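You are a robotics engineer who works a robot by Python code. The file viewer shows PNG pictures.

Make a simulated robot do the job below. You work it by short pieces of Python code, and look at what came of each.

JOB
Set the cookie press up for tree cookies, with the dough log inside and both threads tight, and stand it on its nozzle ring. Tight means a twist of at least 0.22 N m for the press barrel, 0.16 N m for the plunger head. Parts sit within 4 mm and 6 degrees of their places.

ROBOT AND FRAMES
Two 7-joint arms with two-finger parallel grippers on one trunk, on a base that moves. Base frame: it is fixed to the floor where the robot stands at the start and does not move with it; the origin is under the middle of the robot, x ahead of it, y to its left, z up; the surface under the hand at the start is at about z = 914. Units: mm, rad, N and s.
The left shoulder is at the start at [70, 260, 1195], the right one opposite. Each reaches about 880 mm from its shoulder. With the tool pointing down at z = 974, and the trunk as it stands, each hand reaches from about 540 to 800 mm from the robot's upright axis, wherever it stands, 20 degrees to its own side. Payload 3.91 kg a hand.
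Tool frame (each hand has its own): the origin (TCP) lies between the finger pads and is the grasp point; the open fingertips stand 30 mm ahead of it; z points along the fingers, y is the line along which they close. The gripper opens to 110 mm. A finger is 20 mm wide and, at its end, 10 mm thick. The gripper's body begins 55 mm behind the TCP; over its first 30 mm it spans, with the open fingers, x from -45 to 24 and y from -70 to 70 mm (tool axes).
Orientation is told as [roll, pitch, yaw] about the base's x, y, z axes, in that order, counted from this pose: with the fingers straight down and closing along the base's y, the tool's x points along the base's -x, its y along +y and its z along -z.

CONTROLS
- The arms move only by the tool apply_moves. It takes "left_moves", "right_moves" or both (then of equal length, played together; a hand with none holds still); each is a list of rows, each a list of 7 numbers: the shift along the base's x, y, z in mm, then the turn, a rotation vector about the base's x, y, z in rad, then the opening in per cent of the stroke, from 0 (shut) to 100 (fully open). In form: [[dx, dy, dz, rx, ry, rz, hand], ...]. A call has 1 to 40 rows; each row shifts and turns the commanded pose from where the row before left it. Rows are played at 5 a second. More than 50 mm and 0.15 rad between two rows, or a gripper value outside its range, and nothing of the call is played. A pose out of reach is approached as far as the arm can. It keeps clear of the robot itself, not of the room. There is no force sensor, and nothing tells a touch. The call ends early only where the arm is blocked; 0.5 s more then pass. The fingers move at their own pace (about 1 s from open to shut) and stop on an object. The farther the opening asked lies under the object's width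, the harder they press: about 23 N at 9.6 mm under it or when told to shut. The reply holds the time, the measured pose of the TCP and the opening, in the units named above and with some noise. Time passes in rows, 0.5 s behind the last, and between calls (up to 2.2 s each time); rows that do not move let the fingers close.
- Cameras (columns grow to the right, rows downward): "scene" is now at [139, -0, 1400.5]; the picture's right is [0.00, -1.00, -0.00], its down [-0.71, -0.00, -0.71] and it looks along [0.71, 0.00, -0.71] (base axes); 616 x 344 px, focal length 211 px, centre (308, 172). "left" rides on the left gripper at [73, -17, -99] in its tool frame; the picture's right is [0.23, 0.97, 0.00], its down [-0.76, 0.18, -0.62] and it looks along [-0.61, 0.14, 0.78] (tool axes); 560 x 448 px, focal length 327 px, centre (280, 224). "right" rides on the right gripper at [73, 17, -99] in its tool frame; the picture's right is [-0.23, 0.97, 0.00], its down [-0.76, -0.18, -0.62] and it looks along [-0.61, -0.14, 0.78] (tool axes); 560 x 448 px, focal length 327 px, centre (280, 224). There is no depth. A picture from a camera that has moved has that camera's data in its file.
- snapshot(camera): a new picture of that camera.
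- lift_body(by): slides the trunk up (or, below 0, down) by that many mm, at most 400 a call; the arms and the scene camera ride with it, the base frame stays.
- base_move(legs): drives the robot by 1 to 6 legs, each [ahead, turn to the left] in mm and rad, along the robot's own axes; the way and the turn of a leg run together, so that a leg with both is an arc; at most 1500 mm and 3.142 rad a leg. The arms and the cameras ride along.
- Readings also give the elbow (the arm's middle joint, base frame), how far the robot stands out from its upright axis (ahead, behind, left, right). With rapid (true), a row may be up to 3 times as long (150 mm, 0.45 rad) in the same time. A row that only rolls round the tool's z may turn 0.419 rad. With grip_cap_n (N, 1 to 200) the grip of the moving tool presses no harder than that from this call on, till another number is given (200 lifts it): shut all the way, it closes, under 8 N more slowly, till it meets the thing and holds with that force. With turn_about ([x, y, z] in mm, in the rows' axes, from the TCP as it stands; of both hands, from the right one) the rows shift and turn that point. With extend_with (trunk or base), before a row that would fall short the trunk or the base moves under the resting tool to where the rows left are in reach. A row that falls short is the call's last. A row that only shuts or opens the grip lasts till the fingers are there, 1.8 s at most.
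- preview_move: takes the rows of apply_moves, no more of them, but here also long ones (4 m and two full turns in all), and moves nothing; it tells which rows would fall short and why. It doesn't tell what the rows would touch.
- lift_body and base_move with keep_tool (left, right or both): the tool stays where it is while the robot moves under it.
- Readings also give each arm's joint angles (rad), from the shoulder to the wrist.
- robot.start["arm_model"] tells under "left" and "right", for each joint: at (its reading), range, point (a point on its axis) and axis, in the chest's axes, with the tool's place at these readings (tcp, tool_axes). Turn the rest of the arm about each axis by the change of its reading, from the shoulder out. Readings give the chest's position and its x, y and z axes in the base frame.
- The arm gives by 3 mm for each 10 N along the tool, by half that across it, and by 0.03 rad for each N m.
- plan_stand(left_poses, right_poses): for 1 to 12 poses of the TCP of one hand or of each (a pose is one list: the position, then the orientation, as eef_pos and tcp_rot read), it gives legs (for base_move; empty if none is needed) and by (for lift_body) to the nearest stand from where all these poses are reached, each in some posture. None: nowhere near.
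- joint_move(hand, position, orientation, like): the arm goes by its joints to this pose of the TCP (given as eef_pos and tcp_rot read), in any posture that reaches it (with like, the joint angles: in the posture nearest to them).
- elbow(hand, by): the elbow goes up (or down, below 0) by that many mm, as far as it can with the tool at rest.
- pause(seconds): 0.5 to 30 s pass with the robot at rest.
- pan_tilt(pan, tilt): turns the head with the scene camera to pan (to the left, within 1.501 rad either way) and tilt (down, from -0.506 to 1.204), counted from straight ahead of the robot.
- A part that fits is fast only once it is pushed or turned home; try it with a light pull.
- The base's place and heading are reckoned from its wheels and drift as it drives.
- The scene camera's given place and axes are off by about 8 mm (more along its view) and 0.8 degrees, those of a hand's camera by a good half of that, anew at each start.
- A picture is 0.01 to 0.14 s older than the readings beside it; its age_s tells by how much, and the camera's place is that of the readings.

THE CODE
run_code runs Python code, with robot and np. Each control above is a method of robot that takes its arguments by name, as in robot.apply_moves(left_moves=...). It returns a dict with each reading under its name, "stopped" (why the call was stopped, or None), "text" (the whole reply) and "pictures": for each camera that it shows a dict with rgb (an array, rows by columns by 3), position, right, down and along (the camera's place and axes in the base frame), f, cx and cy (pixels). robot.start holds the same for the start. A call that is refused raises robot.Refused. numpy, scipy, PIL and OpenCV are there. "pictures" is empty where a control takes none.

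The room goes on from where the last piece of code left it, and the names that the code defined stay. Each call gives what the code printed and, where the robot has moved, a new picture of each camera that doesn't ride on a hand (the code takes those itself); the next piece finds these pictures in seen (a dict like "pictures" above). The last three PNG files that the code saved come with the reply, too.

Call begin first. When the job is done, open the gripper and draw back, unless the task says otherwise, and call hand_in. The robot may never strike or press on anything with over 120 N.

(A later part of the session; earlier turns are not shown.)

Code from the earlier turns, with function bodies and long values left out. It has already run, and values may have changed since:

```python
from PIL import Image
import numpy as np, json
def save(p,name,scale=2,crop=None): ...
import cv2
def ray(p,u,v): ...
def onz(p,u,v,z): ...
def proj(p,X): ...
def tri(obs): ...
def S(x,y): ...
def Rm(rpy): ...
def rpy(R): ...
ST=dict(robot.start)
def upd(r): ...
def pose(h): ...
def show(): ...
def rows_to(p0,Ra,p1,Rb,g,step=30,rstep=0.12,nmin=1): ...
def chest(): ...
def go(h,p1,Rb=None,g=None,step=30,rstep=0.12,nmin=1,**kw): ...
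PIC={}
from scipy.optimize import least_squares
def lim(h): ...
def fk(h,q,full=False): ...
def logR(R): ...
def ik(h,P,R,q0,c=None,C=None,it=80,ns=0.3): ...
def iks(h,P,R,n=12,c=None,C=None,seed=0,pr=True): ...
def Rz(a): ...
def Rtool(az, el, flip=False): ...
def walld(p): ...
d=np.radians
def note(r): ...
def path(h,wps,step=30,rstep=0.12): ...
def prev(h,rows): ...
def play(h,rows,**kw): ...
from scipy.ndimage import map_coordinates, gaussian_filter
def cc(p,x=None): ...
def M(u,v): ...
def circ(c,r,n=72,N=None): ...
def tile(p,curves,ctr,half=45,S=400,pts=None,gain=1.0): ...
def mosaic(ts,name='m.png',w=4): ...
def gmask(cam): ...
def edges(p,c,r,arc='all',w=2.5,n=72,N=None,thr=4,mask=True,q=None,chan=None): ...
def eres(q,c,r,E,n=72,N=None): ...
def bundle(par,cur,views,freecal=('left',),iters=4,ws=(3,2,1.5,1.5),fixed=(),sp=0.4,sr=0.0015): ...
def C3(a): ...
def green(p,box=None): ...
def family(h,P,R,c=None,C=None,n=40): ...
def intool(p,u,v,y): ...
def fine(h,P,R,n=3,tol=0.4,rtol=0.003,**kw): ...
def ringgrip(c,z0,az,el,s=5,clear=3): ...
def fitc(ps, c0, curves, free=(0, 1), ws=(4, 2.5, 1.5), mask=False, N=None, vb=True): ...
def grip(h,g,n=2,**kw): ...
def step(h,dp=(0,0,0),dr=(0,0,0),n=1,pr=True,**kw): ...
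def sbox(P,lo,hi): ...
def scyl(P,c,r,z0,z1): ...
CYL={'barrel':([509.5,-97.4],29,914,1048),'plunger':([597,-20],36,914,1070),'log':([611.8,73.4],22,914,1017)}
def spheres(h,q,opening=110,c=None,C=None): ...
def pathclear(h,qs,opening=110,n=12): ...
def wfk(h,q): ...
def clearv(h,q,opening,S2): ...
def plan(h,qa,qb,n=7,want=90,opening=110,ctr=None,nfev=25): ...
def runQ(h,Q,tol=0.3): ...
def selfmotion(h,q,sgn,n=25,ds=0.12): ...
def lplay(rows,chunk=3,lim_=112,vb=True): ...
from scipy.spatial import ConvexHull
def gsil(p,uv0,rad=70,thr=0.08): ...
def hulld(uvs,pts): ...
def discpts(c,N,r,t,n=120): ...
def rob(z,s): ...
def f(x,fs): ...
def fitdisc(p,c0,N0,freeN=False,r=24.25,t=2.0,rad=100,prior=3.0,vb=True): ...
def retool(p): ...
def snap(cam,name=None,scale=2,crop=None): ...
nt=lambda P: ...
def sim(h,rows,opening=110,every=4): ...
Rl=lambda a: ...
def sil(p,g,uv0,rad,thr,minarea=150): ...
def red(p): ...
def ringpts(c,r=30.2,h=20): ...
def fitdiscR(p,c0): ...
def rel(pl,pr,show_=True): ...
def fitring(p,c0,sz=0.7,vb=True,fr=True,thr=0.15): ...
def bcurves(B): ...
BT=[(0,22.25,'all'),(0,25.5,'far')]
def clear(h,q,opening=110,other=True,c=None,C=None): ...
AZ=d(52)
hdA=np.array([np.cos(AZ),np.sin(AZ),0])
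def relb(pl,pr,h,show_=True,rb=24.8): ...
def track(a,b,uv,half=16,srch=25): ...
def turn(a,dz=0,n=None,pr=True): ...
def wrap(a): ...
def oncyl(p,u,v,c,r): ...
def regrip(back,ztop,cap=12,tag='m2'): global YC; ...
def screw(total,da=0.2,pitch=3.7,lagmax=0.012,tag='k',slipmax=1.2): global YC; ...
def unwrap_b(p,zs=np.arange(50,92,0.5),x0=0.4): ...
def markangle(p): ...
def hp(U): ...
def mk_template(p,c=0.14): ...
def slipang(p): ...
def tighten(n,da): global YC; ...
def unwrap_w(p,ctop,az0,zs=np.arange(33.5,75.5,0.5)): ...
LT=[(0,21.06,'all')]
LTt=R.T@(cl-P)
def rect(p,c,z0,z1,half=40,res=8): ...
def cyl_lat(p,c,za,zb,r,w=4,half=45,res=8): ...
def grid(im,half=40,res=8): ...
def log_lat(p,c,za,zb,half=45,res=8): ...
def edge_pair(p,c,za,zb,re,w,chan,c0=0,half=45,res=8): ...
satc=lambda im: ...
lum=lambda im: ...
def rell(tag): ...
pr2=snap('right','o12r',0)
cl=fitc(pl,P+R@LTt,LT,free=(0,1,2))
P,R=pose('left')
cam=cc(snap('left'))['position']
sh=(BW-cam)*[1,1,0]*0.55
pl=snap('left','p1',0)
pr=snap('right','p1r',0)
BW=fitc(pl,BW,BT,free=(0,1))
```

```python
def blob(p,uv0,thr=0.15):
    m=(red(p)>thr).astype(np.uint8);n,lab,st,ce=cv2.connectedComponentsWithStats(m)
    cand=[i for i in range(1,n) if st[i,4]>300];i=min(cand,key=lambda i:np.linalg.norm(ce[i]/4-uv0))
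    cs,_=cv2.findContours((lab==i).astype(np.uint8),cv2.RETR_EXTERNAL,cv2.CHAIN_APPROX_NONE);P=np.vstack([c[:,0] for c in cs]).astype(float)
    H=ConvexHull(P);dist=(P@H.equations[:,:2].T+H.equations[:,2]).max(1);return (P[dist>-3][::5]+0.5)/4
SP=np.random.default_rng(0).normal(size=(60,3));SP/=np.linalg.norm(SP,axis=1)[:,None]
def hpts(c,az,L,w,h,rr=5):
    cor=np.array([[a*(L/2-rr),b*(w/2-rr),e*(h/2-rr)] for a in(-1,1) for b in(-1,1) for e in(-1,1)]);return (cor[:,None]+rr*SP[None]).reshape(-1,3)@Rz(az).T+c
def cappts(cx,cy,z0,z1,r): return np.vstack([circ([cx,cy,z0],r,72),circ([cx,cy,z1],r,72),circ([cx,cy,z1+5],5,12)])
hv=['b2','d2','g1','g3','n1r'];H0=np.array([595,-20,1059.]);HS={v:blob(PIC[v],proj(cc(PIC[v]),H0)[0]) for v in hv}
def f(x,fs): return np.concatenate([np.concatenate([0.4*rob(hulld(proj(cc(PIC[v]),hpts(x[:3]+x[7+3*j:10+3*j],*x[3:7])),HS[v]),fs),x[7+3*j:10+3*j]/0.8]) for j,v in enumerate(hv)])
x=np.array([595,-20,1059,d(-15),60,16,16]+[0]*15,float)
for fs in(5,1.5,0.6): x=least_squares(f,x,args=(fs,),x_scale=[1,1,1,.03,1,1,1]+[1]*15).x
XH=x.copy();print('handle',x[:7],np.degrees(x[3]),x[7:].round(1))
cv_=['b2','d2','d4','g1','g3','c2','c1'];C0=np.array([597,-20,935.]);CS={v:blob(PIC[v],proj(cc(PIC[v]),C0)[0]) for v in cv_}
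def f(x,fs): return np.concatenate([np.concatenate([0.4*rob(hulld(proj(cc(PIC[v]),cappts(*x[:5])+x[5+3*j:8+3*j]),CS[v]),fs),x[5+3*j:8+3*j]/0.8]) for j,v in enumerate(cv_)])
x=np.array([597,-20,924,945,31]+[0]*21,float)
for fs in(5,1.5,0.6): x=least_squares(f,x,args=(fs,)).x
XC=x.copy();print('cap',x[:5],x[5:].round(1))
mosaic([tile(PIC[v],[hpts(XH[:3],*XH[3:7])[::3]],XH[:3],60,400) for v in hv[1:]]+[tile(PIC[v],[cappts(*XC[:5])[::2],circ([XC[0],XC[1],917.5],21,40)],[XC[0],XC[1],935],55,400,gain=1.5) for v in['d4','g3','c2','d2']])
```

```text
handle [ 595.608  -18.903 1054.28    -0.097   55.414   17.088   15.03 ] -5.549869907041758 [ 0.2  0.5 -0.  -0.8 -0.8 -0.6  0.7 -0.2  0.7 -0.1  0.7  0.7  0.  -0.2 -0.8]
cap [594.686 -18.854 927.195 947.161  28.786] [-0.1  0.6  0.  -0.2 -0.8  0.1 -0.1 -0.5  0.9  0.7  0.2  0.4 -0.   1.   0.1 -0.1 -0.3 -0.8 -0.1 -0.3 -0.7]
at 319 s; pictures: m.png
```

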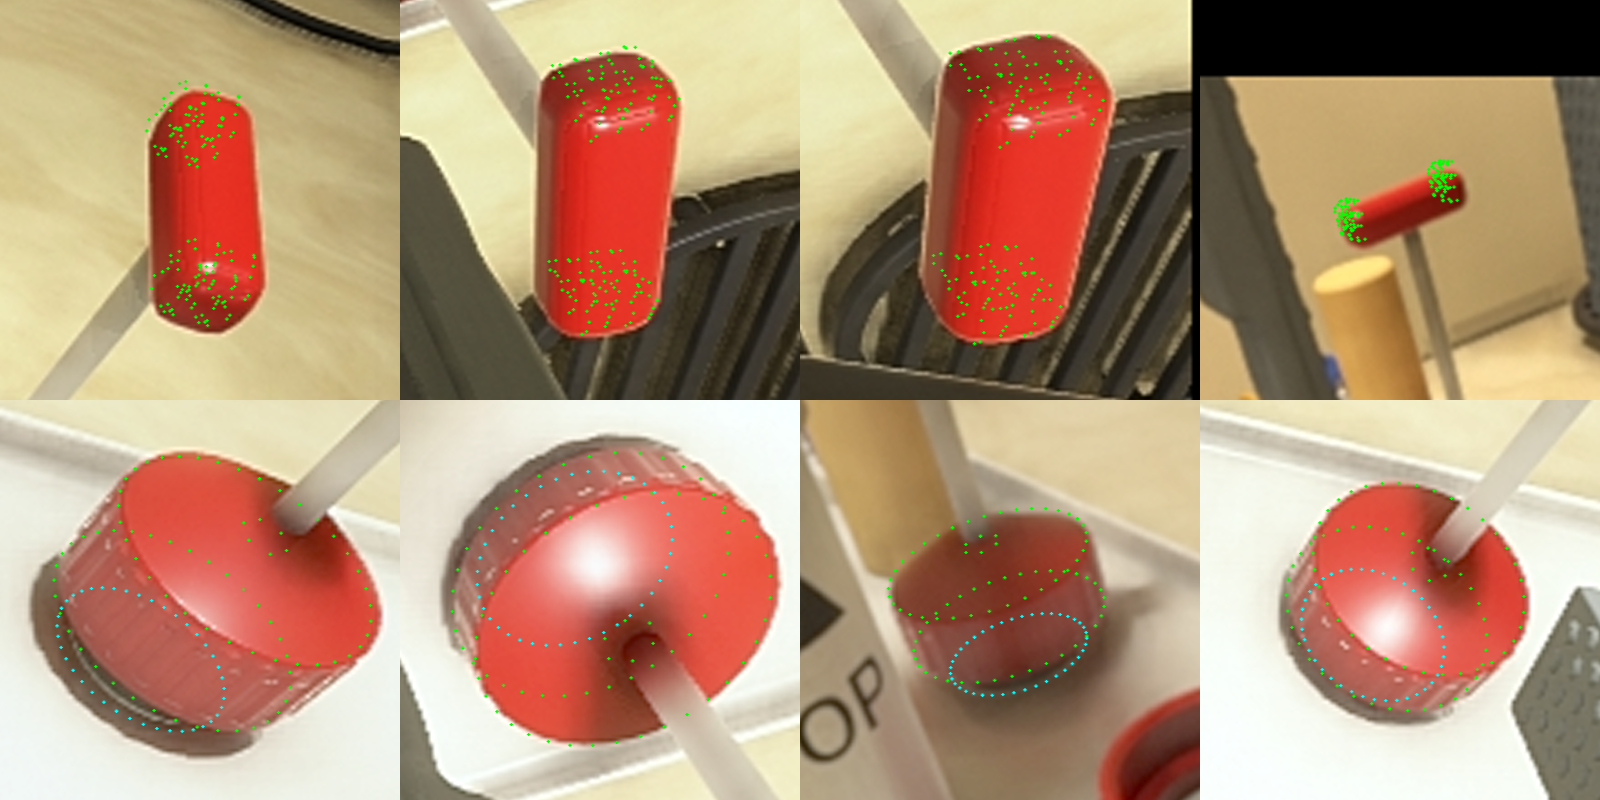

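```python
HC=np.array([595.3,-18.9,1054.3]);Rh=Rm([0,0,d(-5.5)]);CYL['plunger']=(HC,10,914,1062)
rows=path('left',[([500,-240,1150],Rm([0,0,-0.8]),36),([580,-40,1150],Rm([0,0,-0.25])),([HC[0],HC[1],1108],Rh)],step=20);sim('left',rows,40,5)
ok=lplay(rows,chunk=4,lim_=104);upd(robot.pause(seconds=0.5))
def fith(p,c0,az0,sz=1.0):
    q=cc(p);S_=blob(p,proj(q,c0)[0]);x=np.zeros(4)
    for fs in(5,1.5,0.6): x=least_squares(lambda x:np.concatenate([0.4*rob(hulld(proj(q,hpts(c0+x[:3],az0+x[3],*XH[4:7])),S_),fs),[x[0]/5,x[1]/5,x[2]/sz,x[3]/0.1]]),x,x_scale=[1,1,1,.03]).x
    P,R=p['tcp'];print('handle',(c0+x[:3]).round(2),np.degrees(az0+x[3]).round(1),'in tool',(R.T@(c0+x[:3]-P)).round(2));return c0+x[:3],az0+x[3]
p=snap('left','q1');c,az=fith(p,HC,d(-5.5))
mosaic([tile(p,[hpts(c,az,*XH[4:7])[::3],cappts(*XC[:5])[::2]],c-[0,0,40],110,800)])
```

```text
4 [ 515. -204. 1150.] [ 1.88  0.22 -2.06  1.55 -1.15  0.31  2.4 ] 0.0 0.31
9 [ 551. -113. 1150.] [ 1.9   0.39 -2.13  1.55 -1.15  0.31  2.46] 0.0 0.32
14 [ 585.  -33. 1136.] [ 1.88  0.52 -2.19  1.44 -1.15  0.32  2.49] 0.0 0.32
16 [ 595.  -19. 1108.] [ 1.81  0.53 -2.19  1.37 -1.12  0.3   2.53] 0.0 0.34
{'wall': (71, 'elbow'), 'counter': (163, 'finger'), 'oven': (47, 'body'), 'cab': (76, 'wrist'), 'decor': (422, 'body'), 'plunger': (19, 'finger'), 'press': (52, 'finger'), 'arm': (101, 'finger')}
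[509.5, -225.5, 1152.4] [1.866, 0.173, -2.028, 1.52, -1.178, 0.311, 2.365] [423.7, -10.9, 1494.3] 284
[537.5, -151.2, 1151.1] [1.859, 0.335, -2.033, 1.536, -1.215, 0.284, 2.416] [425.5, 50.5, 1481.4] 224
[565.1, -75.1, 1149.7] [1.873, 0.469, -2.079, 1.506, -1.225, 0.291, 2.443] [421.8, 103.5, 1480.6] 174
[589.8, -25.7, 1121.3] [1.813, 0.536, -2.112, 1.395, -1.197, 0.278, 2.484] [421.9, 125.7, 1461.2] 152
[594.9, -18.9, 1108.9] [1.784, 0.538, -2.112, 1.356, -1.185, 0.267, 2.499] [420.3, 126.8, 1449.5] 151
handle [ 596.16  -19.24 1054.15] -6.2 in tool [-1.13 -0.02 54.23]
at 326 s; pictures: scene, q1.png, m.png
```

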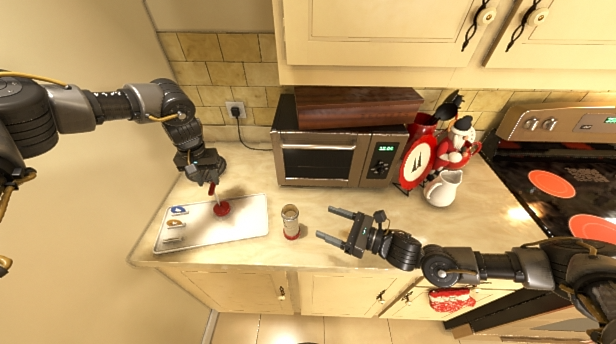

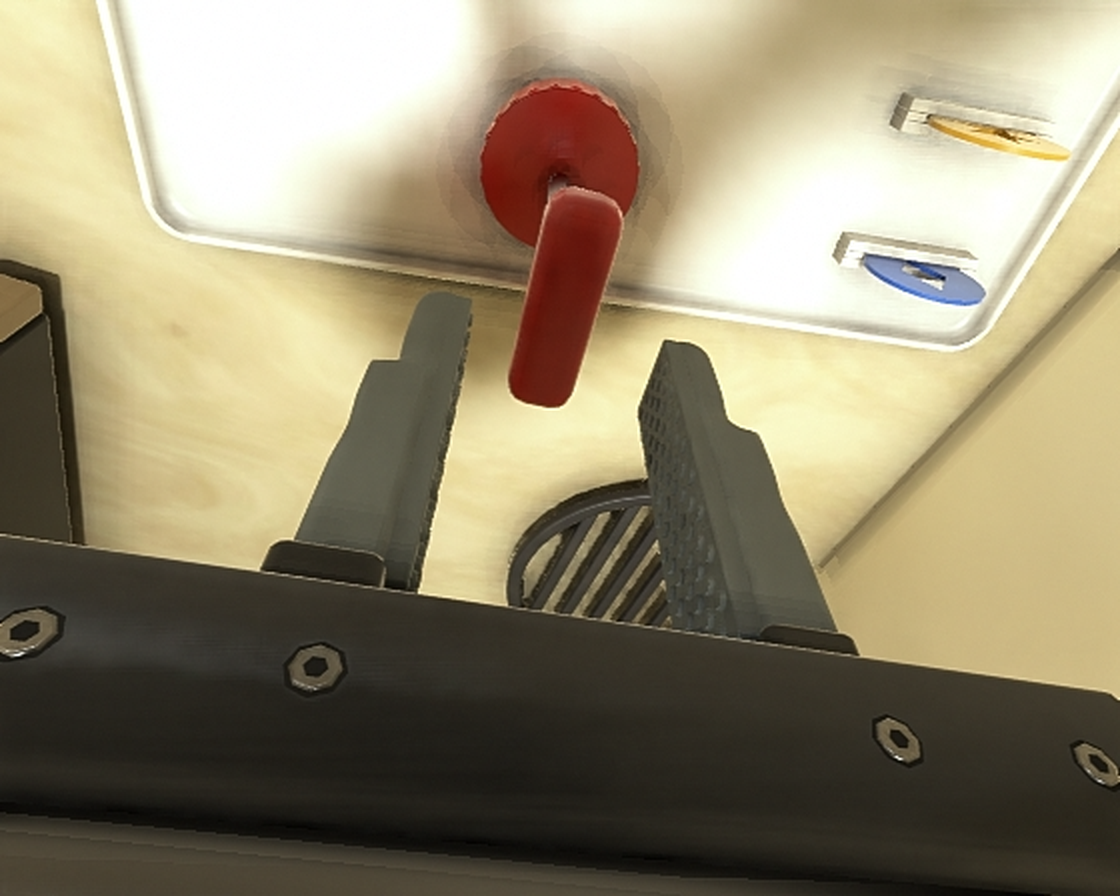

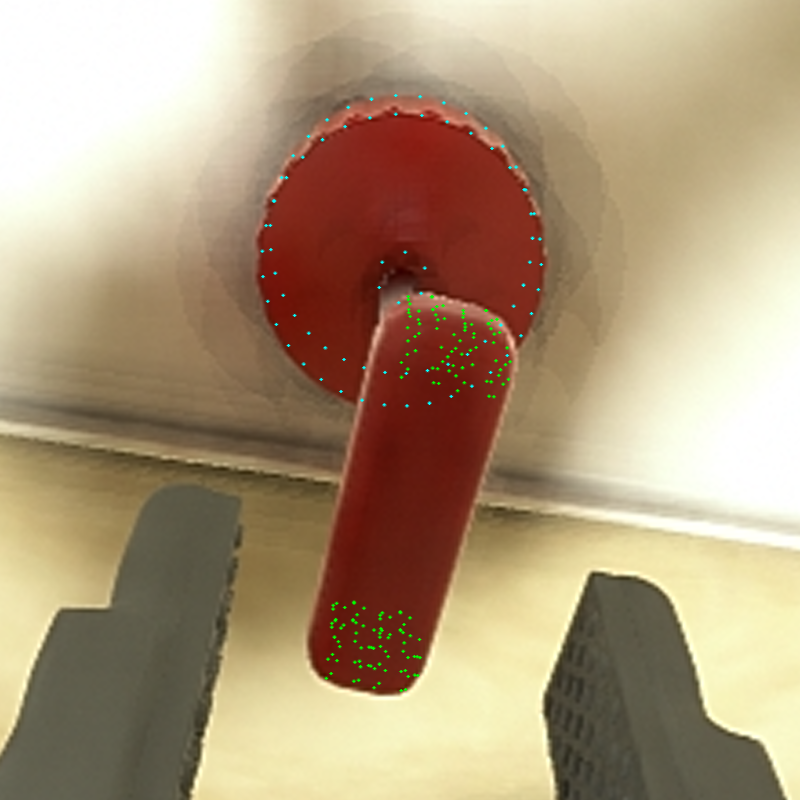

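```python
P,R=p['tcp'];step('left',R@np.array([-0.8,-0.3,39.2]),n=6);upd(robot.pause(seconds=0.5))
p=snap('left','q2',0);c,az=fith(p,c,az)
mosaic([tile(p,[hpts(c,az,*XH[4:7]),cappts(*XC[:5])[::2]],c-[0,0,30],120,900)])
```

```text
left [596.7, -21.9, 1070.4] [0.0, 0.002, -0.097] 39.2
handle [ 596.04  -18.06 1053.93] -6.1 in tool [-1.33  1.68 16.38]
at 328 s; pictures: scene, m.png
```

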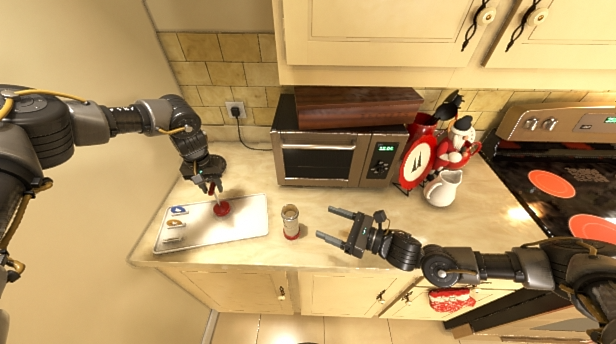

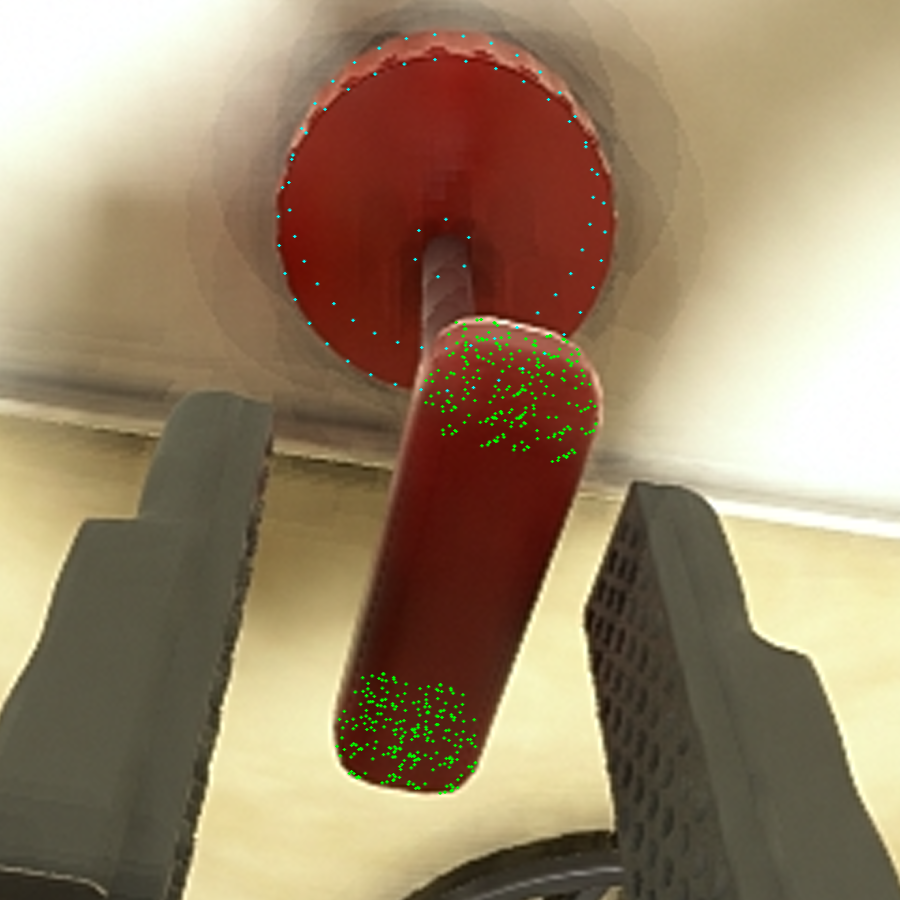

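```python
P,R=p['tcp'];print('cap in tool',R.T@(np.array([XC[0],XC[1],947])-P))
step('left',R@np.array([-0.7,1.5,1.0]),n=2);grip('left',21,2);p=snap('left','q3',0);c,az=fith(p,c,az)
P,R=p['tcp'];e=R.T@(c-P)
if abs(e[1])>0.8: step('left',R[:,1]*e[1]*0.8);p=snap('left','q3',0);c,az=fith(p,c,az)
grip('left',0,2,grip_cap_n=200);q4=snap('left','q4',0);c,az=fith(q4,c,az);P,R=q4['tcp'];HT=R.T@(c-P)
step('left',(0,0,30),n=6);upd(robot.pause(seconds=0.5));q5=snap('left','q5',0);q5r=snap('right','q5r',0)
cw=lambda p:p['tcp'][0]+p['tcp'][1]@HT
mosaic([tile(q4,[cappts(*XC[:5])[::2]-HC+cw(q4)],cw(q4)-[0,0,30],120,600),tile(q5,[cappts(*XC[:5])[::2]-HC+cw(q5)],cw(q5)-[0,0,30],120,600),tile(q5r,[],cw(q5)-[0,0,70],60,600)])
```

```text
cap in tool [ -0.17    0.867 123.313]
left [597.5, -20.4, 1068.9] [0.0, 0.002, -0.097] 39.2
left opening 23.2 [597.6, -20.2, 1069.0]
handle [ 597.27  -18.88 1053.41] -5.9 in tool [ 0.2   0.1  14.59]
left opening 17.3 [597.7, -20.3, 1069.1]
handle [ 597.33  -18.17 1053.31] -3.0 in tool [ 0.38  0.88 14.72]
left [598.5, -18.3, 1098.1] [0.0, 0.003, -0.097] 17.3
at 334 s; pictures: scene, m.png
```

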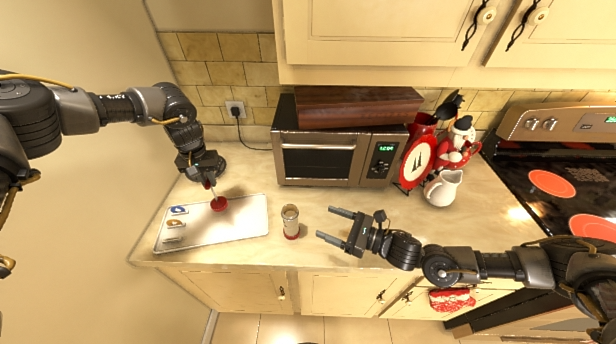

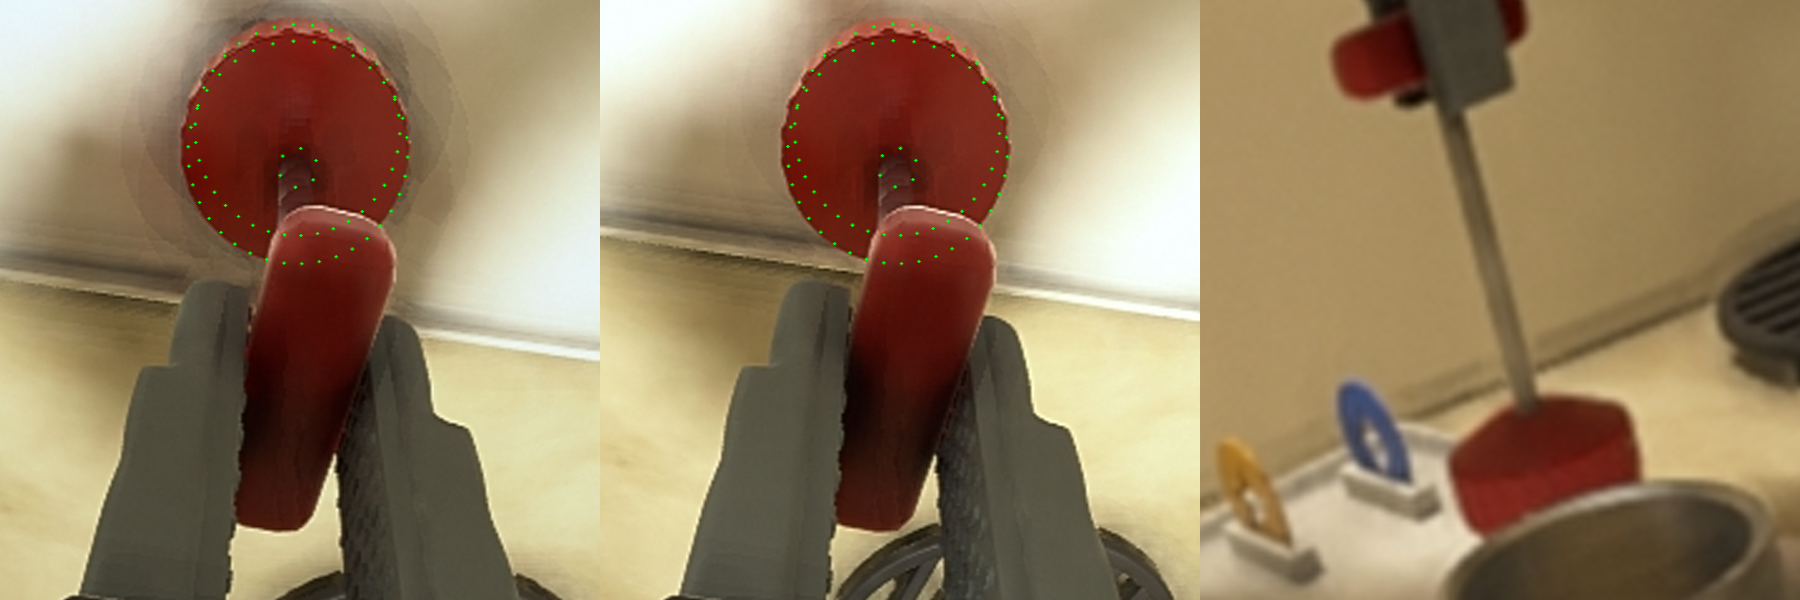

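```python
CYL.pop('plunger')
P,R=q5['tcp'];ct=fitc(q5,P+R@np.array([1,0,122]),[(0,29.3,'all')],free=(0,1),ws=(4,2.5,1.5));CTt=R.T@(ct-P);print('cap top in tool',CTt)
Rb=Rm([0,0,-0.75]);tgt=BW+[0,0,20+151.5]-Rb@np.array([CTt[0],CTt[1],0])
rows=path('left',[([585,-25,1150],Rh),([505,-130,1228],Rm([0,0,-0.6])),([tgt[0],tgt[1],1228],Rb),(tgt,Rb)],step=18,rstep=0.08);sim('left',rows,18,6)
ok=lplay(rows,chunk=8,lim_=104);upd(robot.pause(seconds=0.5))
pl=snap('left','r1');pr=snap('right','r1r')
Image.fromarray(np.hstack([grid(rect(p,BW,985,1130)[0]) for p in(pl,pr)])).save('m.png')
```

```text
fit [595.73 -17.74 976.1 ] n 56 med 0.42
cap top in tool [  1.678  -0.001 122.   ]
5 [ 567.  -48. 1167.] [ 1.93  0.53 -2.12  1.54 -1.22  0.32  2.55] 0.0 0.25
11 [ 514. -118. 1219.] [ 2.06  0.42 -2.09  1.73 -1.2   0.39  2.5 ] 0.0 0.27
17 [ 474. -213. 1228.] [ 2.08  0.21 -2.05  1.73 -1.14  0.43  2.57] 0.0 0.33
21 [ 456. -263. 1225.] [ 2.07  0.09 -2.03  1.67 -1.11  0.45  2.6 ] 0.0 0.35
{'wall': (63, 'elbow'), 'counter': (165, 'finger'), 'oven': (114, 'body'), 'cab': (110, 'body'), 'decor': (427, 'body'), 'press': (138, 'finger'), 'arm': (151, 'finger')}
[550.0, -71.8, 1184.4] [1.936, 0.506, -2.032, 1.592, -1.286, 0.307, 2.513] [409.8, 115.6, 1501.0] 164
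[487.0, -181.3, 1228.5] [2.04, 0.3, -1.995, 1.724, -1.225, 0.401, 2.517] [408.4, 42.9, 1552.5] 236
[454.3, -266.2, 1227.4] [2.026, 0.099, -1.946, 1.644, -1.211, 0.431, 2.56] [398.8, -35.2, 1549.3] 314
at 340 s; pictures: scene, r1.png, r1r.png, m.png
```

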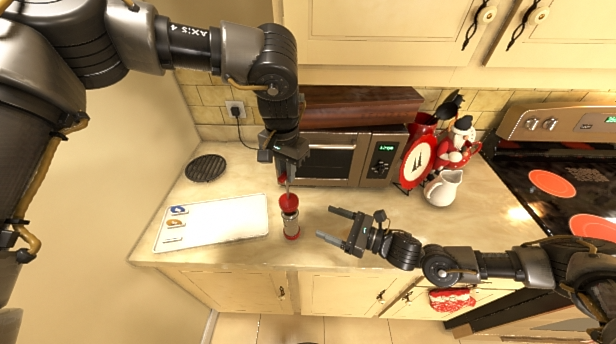

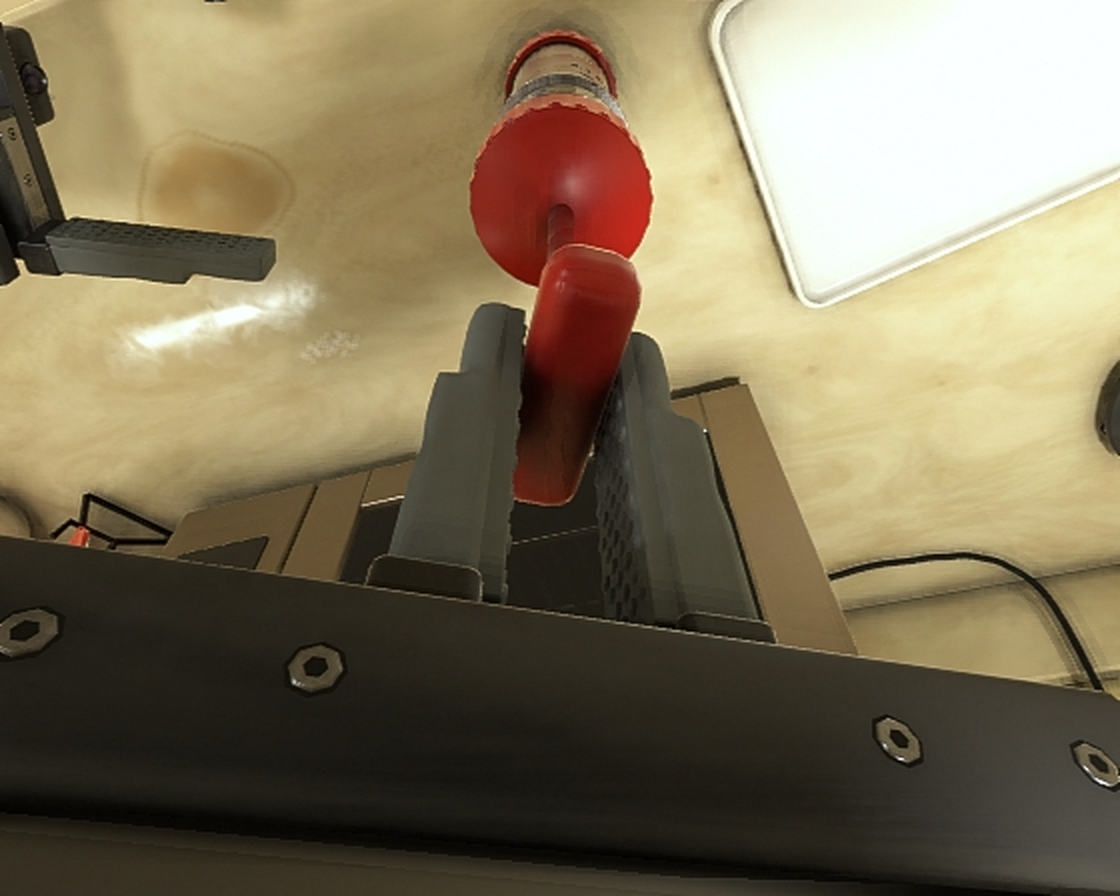

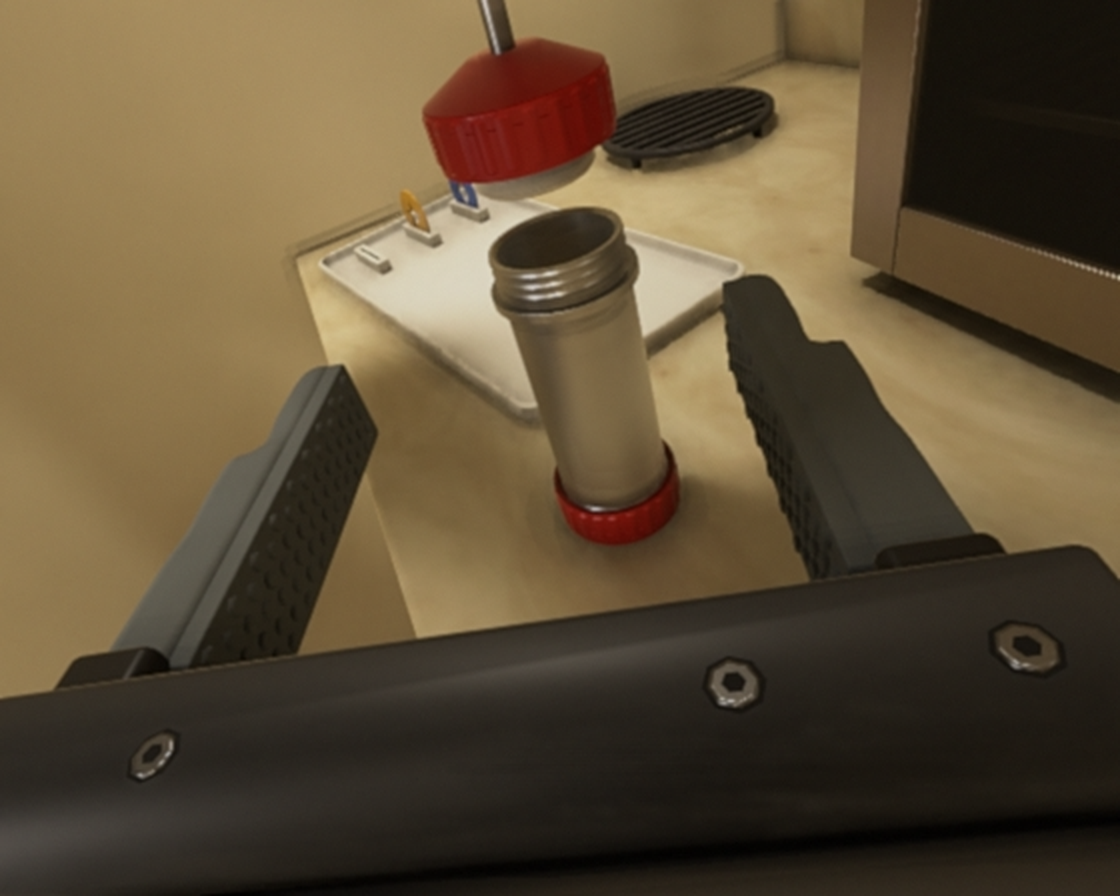

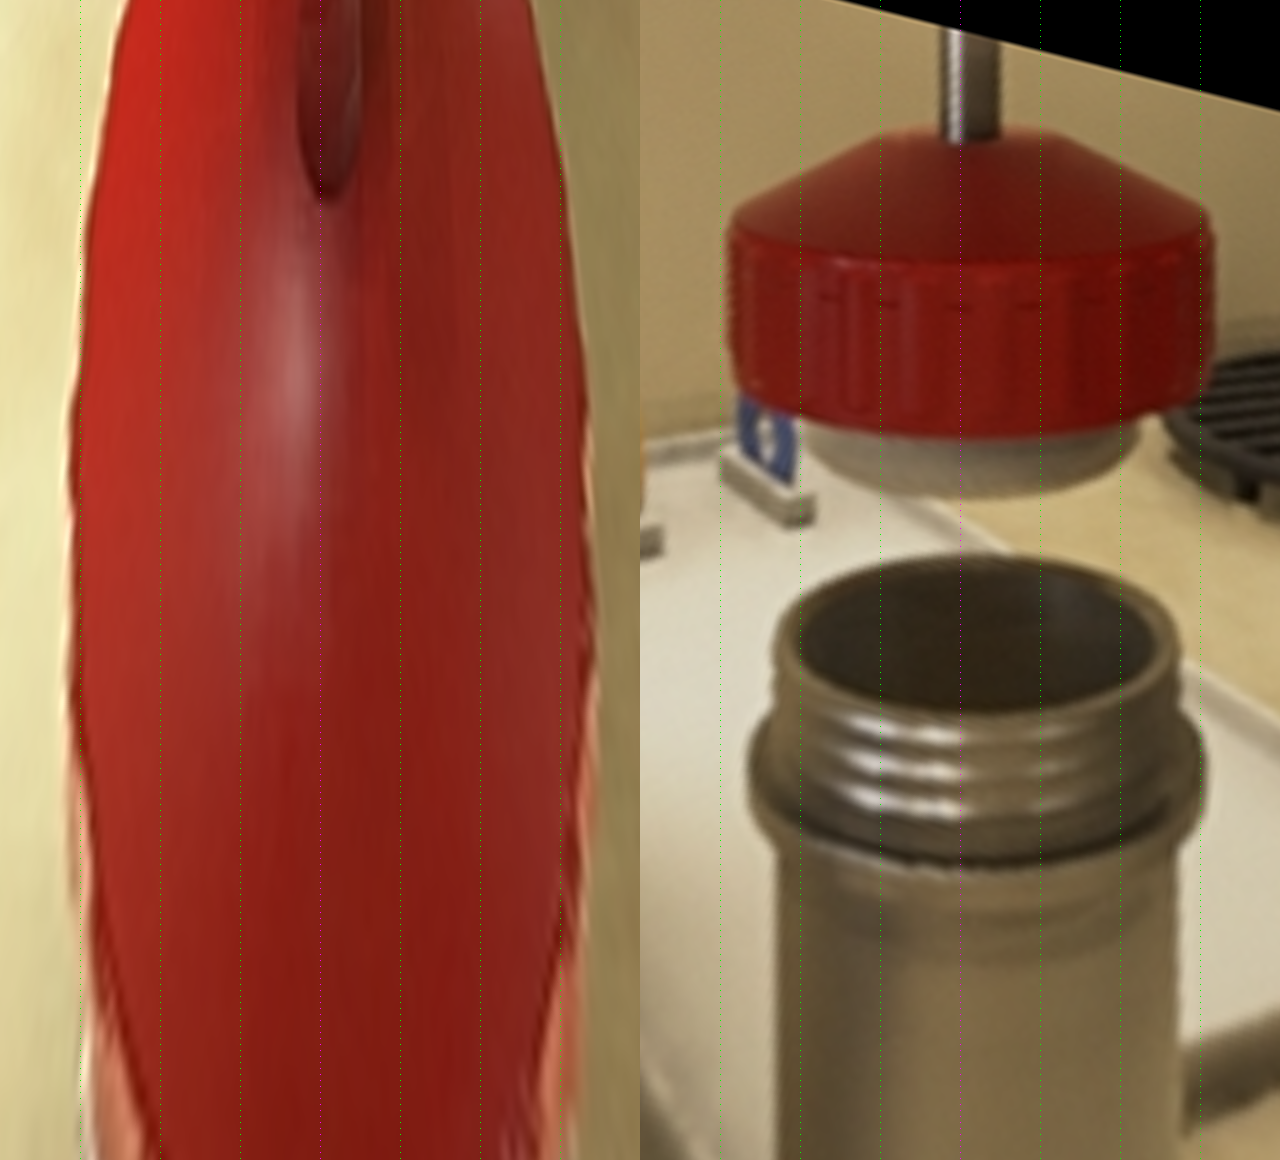

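```python
def rect2(p,c,z0,z1,half=40,res=8,zres=3):
    q=cc(p);v=np.array(c[:2])-q['position'][:2];l=np.array([-v[1],v[0]]);l/=np.linalg.norm(l)
    L,Z=np.meshgrid(np.arange(half,-half,-1/res),np.arange(z1,z0,-1/zres));X=np.stack([c[0]+L*l[0],c[1]+L*l[1],Z],-1).reshape(-1,3);uv=proj(q,X).astype(np.float32)-0.5
    return cv2.remap(p['rgb'],uv[:,0].reshape(L.shape),uv[:,1].reshape(L.shape),cv2.INTER_CUBIC)
redc=lambda im:np.clip((im[:,:,0]-1.3*im[:,:,1])/(im[:,:,0]+20),-0.05,0.25)
def relh(tag):
    pl=snap('left',tag,0);pr=snap('right',tag+'r',0);zc=pl['tcp'][0][2]-122;A=[];b=[]
    a=edge_pair(pl,BW,zc-62,zc-40,32.3,1.5,redc);k=edge_pair(pl,BW,815,850,32.3,1.5,redc);A.append(a[2]);b.append(a[0]-k[0]);print('cap',np.round(a[:2],2),'ring',np.round(k[:2],2),a[2].round(2))
    i1=rect2(pl,BW,700,1100,40,8,2.5)
    for s_ in(1,-1): i1[:500:5,int((40-a[0]-s_*a[1])*8)]=(0,0,255);i1[500::5,int((40-k[0]-s_*k[1])*8)]=(0,255,0)
    a=edge_pair(pr,BW,zc-13,zc-4,30.3,1,redc);k=edge_pair(pr,BW,990,1025,25,0.8,lum);A.append(a[2]);b.append(a[0]-k[0]);print('cap',np.round(a[:2],2),'barrel',np.round(k[:2],2),a[2].round(2))
    i2=rect2(pr,BW,990,1115,40,8,8)
    for s_ in(1,-1): i2[:500:5,int((40-a[0]-s_*a[1])*8)]=(0,0,255);i2[500::5,int((40-k[0]-s_*k[1])*8)]=(0,255,0)
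    e=np.linalg.solve(A,b);print('offset',e.round(2));Image.fromarray(np.hstack([i1,i2])).save('m.png');return e
e=relh('r2');step('left',(-e[0]*.7,-e[1]*.7,-16),n=4);upd(robot.pause(seconds=0.5));e=relh('r3')
```

```text
cap [-1.5  32.67] ring [-0.5  32.67] [0.47 0.88]
cap [-1.25 30.55] barrel [-2.12 25.08] [-0.85  0.52]
offset [-1.29 -0.44]
left [456.7, -264.0, 1208.8] [-0.001, 0.002, -0.753] 17.3
cap [-1.25 33.3 ] ring [ 1.88 30.8 ] [0.48 0.88]
cap [-1.62 30.8 ] barrel [-2.12 25.08] [-0.85  0.52]
offset [-2.07 -2.43]
at 342 s; pictures: scene, m.png
```

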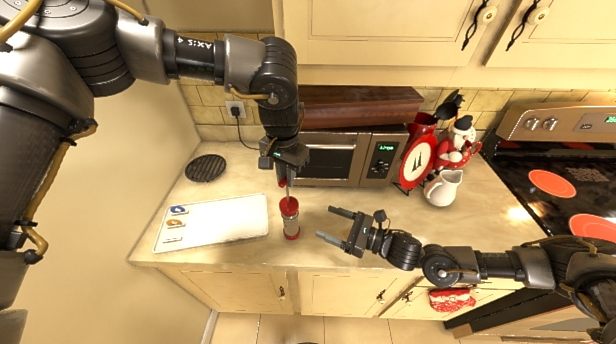

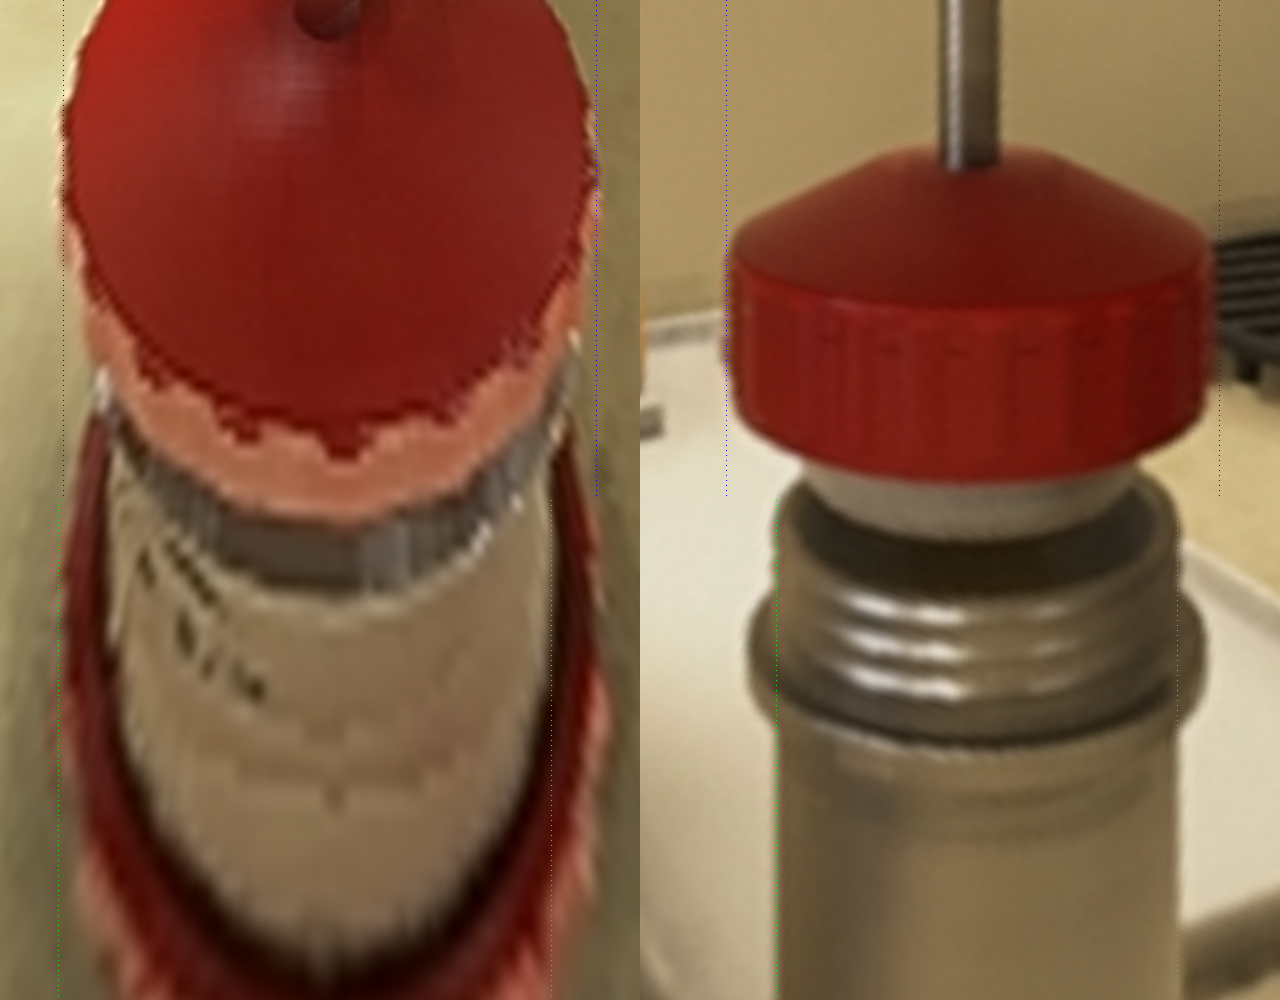

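```python
ims=[]
for i,dp in enumerate([(0.5,-0.45,-5),(0,0,-5),(0,0,-4),(0,0,-3)]):
    step('left',dp,n=4);pr=snap('right','s%dr'%i,0);ims.append(grid(rect2(pr,BW,1000,1105,40,5.5,5.5),40,5.5))
Image.fromarray(np.hstack(ims)).save('m.png')
```

```text
left [457.0, -263.4, 1204.3] [-0.001, 0.002, -0.753] 17.3
left [455.7, -265.5, 1200.6] [-0.001, 0.002, -0.753] 17.3
left [456.4, -264.2, 1195.3] [-0.001, 0.0, -0.753] 17.3
left [455.7, -264.4, 1191.7] [-0.001, 0.002, -0.753] 17.3
at 346 s; pictures: scene, m.png
```

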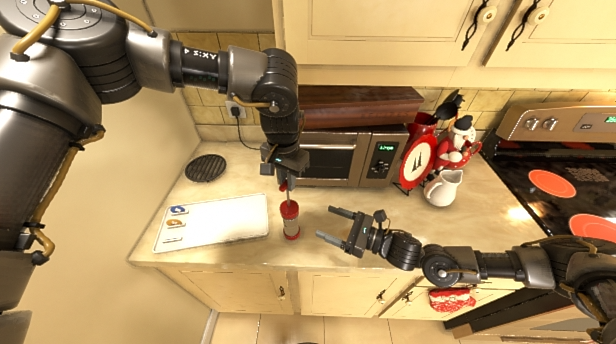

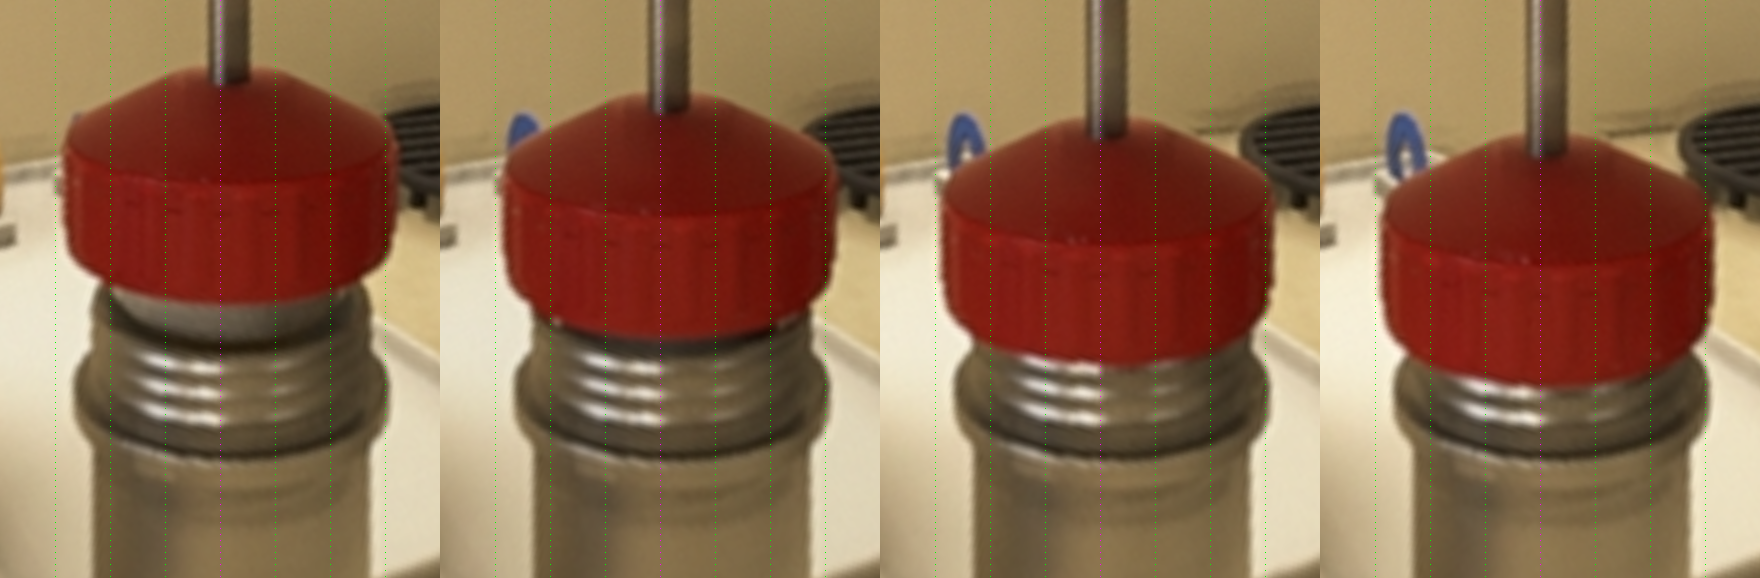

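```python
def capz(pr):
    im=rect2(pr,BW,1015,1090,8,4,8).astype(float);s=np.median(redc(im),1);z=np.arange(1090,1015,-1/8);g=np.gradient(gaussian_filter(s,2));m=z<1055;return round(float(z[m][np.argmin(g[m])]),2)
zs=[capz(PIC['s2r']),capz(PIC['s3r'])];print(zs)
for i in range(4,10):
    step('left',(0.2,-0.1,-1.5) if i==4 else (0,0,-1.5),n=1);pr=snap('right','s%dr'%i,0);zs.append(capz(pr));print(zs[-1])
    if zs[-2]-zs[-1]<0.3: break
pl=snap('left','s9',0)
Image.fromarray(np.hstack([grid(rect2(pr,BW,890,1105,40,4,4),40,4),tile(pl,[],BW+[0,0,40],120,860)])).save('m.png')
```

```text
[1038.62, 1034.25]
left [457.9, -265.0, 1190.8] [-0.001, 0.002, -0.75] 17.3
1032.5
left [456.3, -265.5, 1189.0] [-0.002, 0.003, -0.753] 17.3
1030.12
left [454.6, -264.9, 1186.8] [-0.002, 0.003, -0.753] 17.3
1027.12
left [455.0, -265.1, 1186.8] [-0.002, 0.004, -0.753] 17.3
1027.25
at 349 s; pictures: scene, m.png
```

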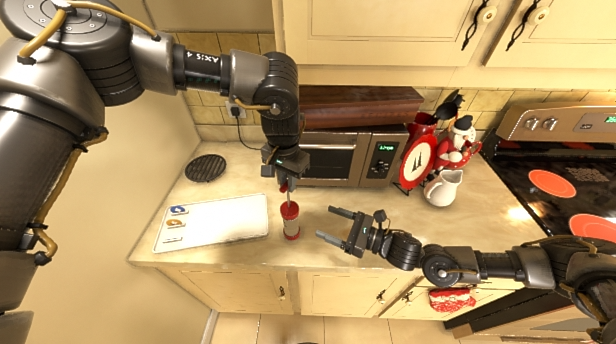

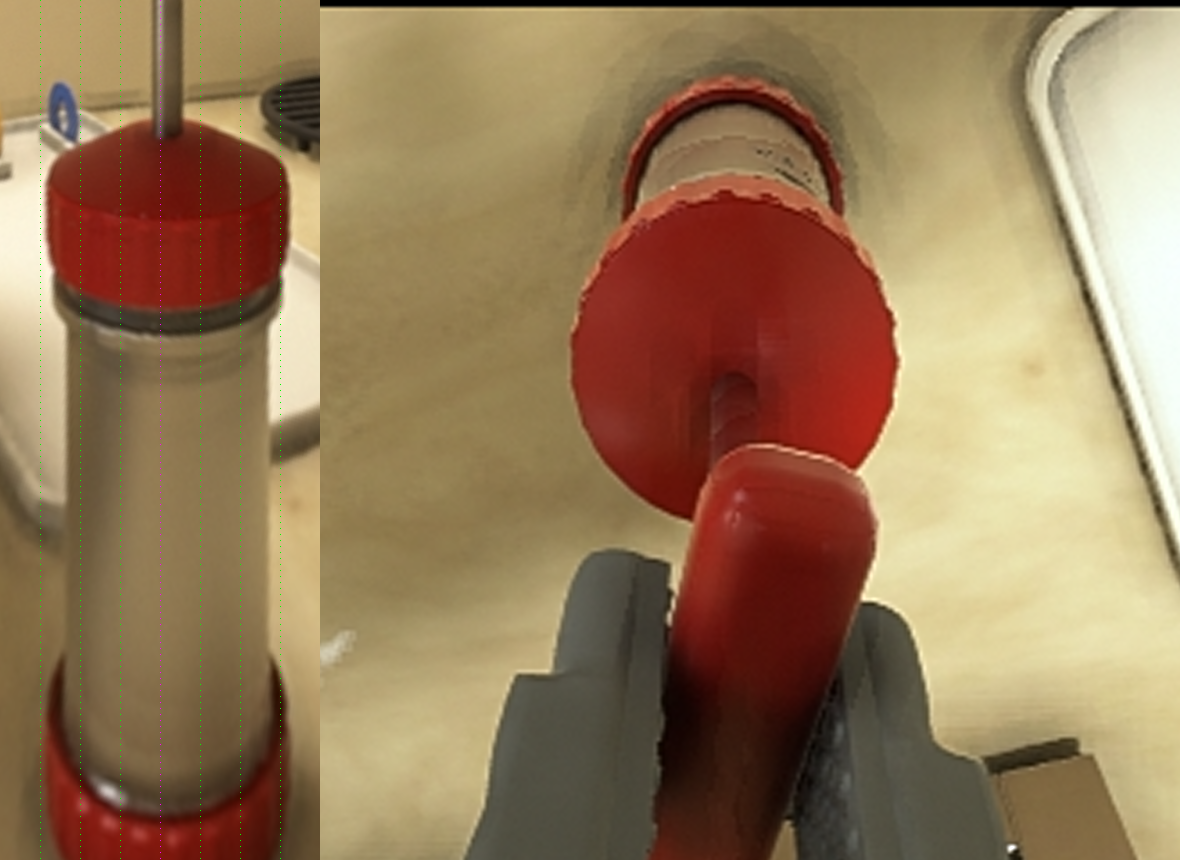

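```python
Rq=Rtool(AZ,d(4));AX=np.array([454.6,-263.2,988.]);Pq=AX-Rq@np.array([0,0,12.])
rows=path('right',[(Pq-hdA*110+[0,0,8],Rq,68),(Pq-hdA*45,Rq)],step=15);sim('right',rows,75);play('right',rows);upd(robot.pause(seconds=0.5))
def barlat(pr):
    k=edge_pair(pr,AX,965,1005,25.4,1.2,lum);P,R=pr['tcp'];X=AX+np.r_[k[2]*k[0],0];print('barrel',np.round(k[:2],2),'in tool',(R.T@(X-P)).round(2));return R.T@(X-P)
pr=snap('right','t1r');e=barlat(pr)
```

```text
3 [ 377. -364. 1023.] [ 0.8   0.71 -1.81  1.82  0.49  0.1  -2.31] 0.0 0.69
7 [ 396. -339.  994.] [ 0.77  0.6  -1.8   1.68  0.49  0.12 -2.29] 0.0 0.71
10 [ 420. -308.  989.] [ 0.78  0.51 -1.77  1.59  0.47  0.1  -2.27] 0.0 0.73
{'wall': (527, 'finger'), 'counter': (26, 'wrist'), 'oven': (160, 'finger'), 'cab': (295, 'cam'), 'decor': (201, 'elbow'), 'press': (15, 'finger'), 'arm': (130, 'finger')}
barrel [-0.12 25.58] in tool [ 1.89  1.25 60.52]
at 352 s; pictures: scene, t1r.png
```

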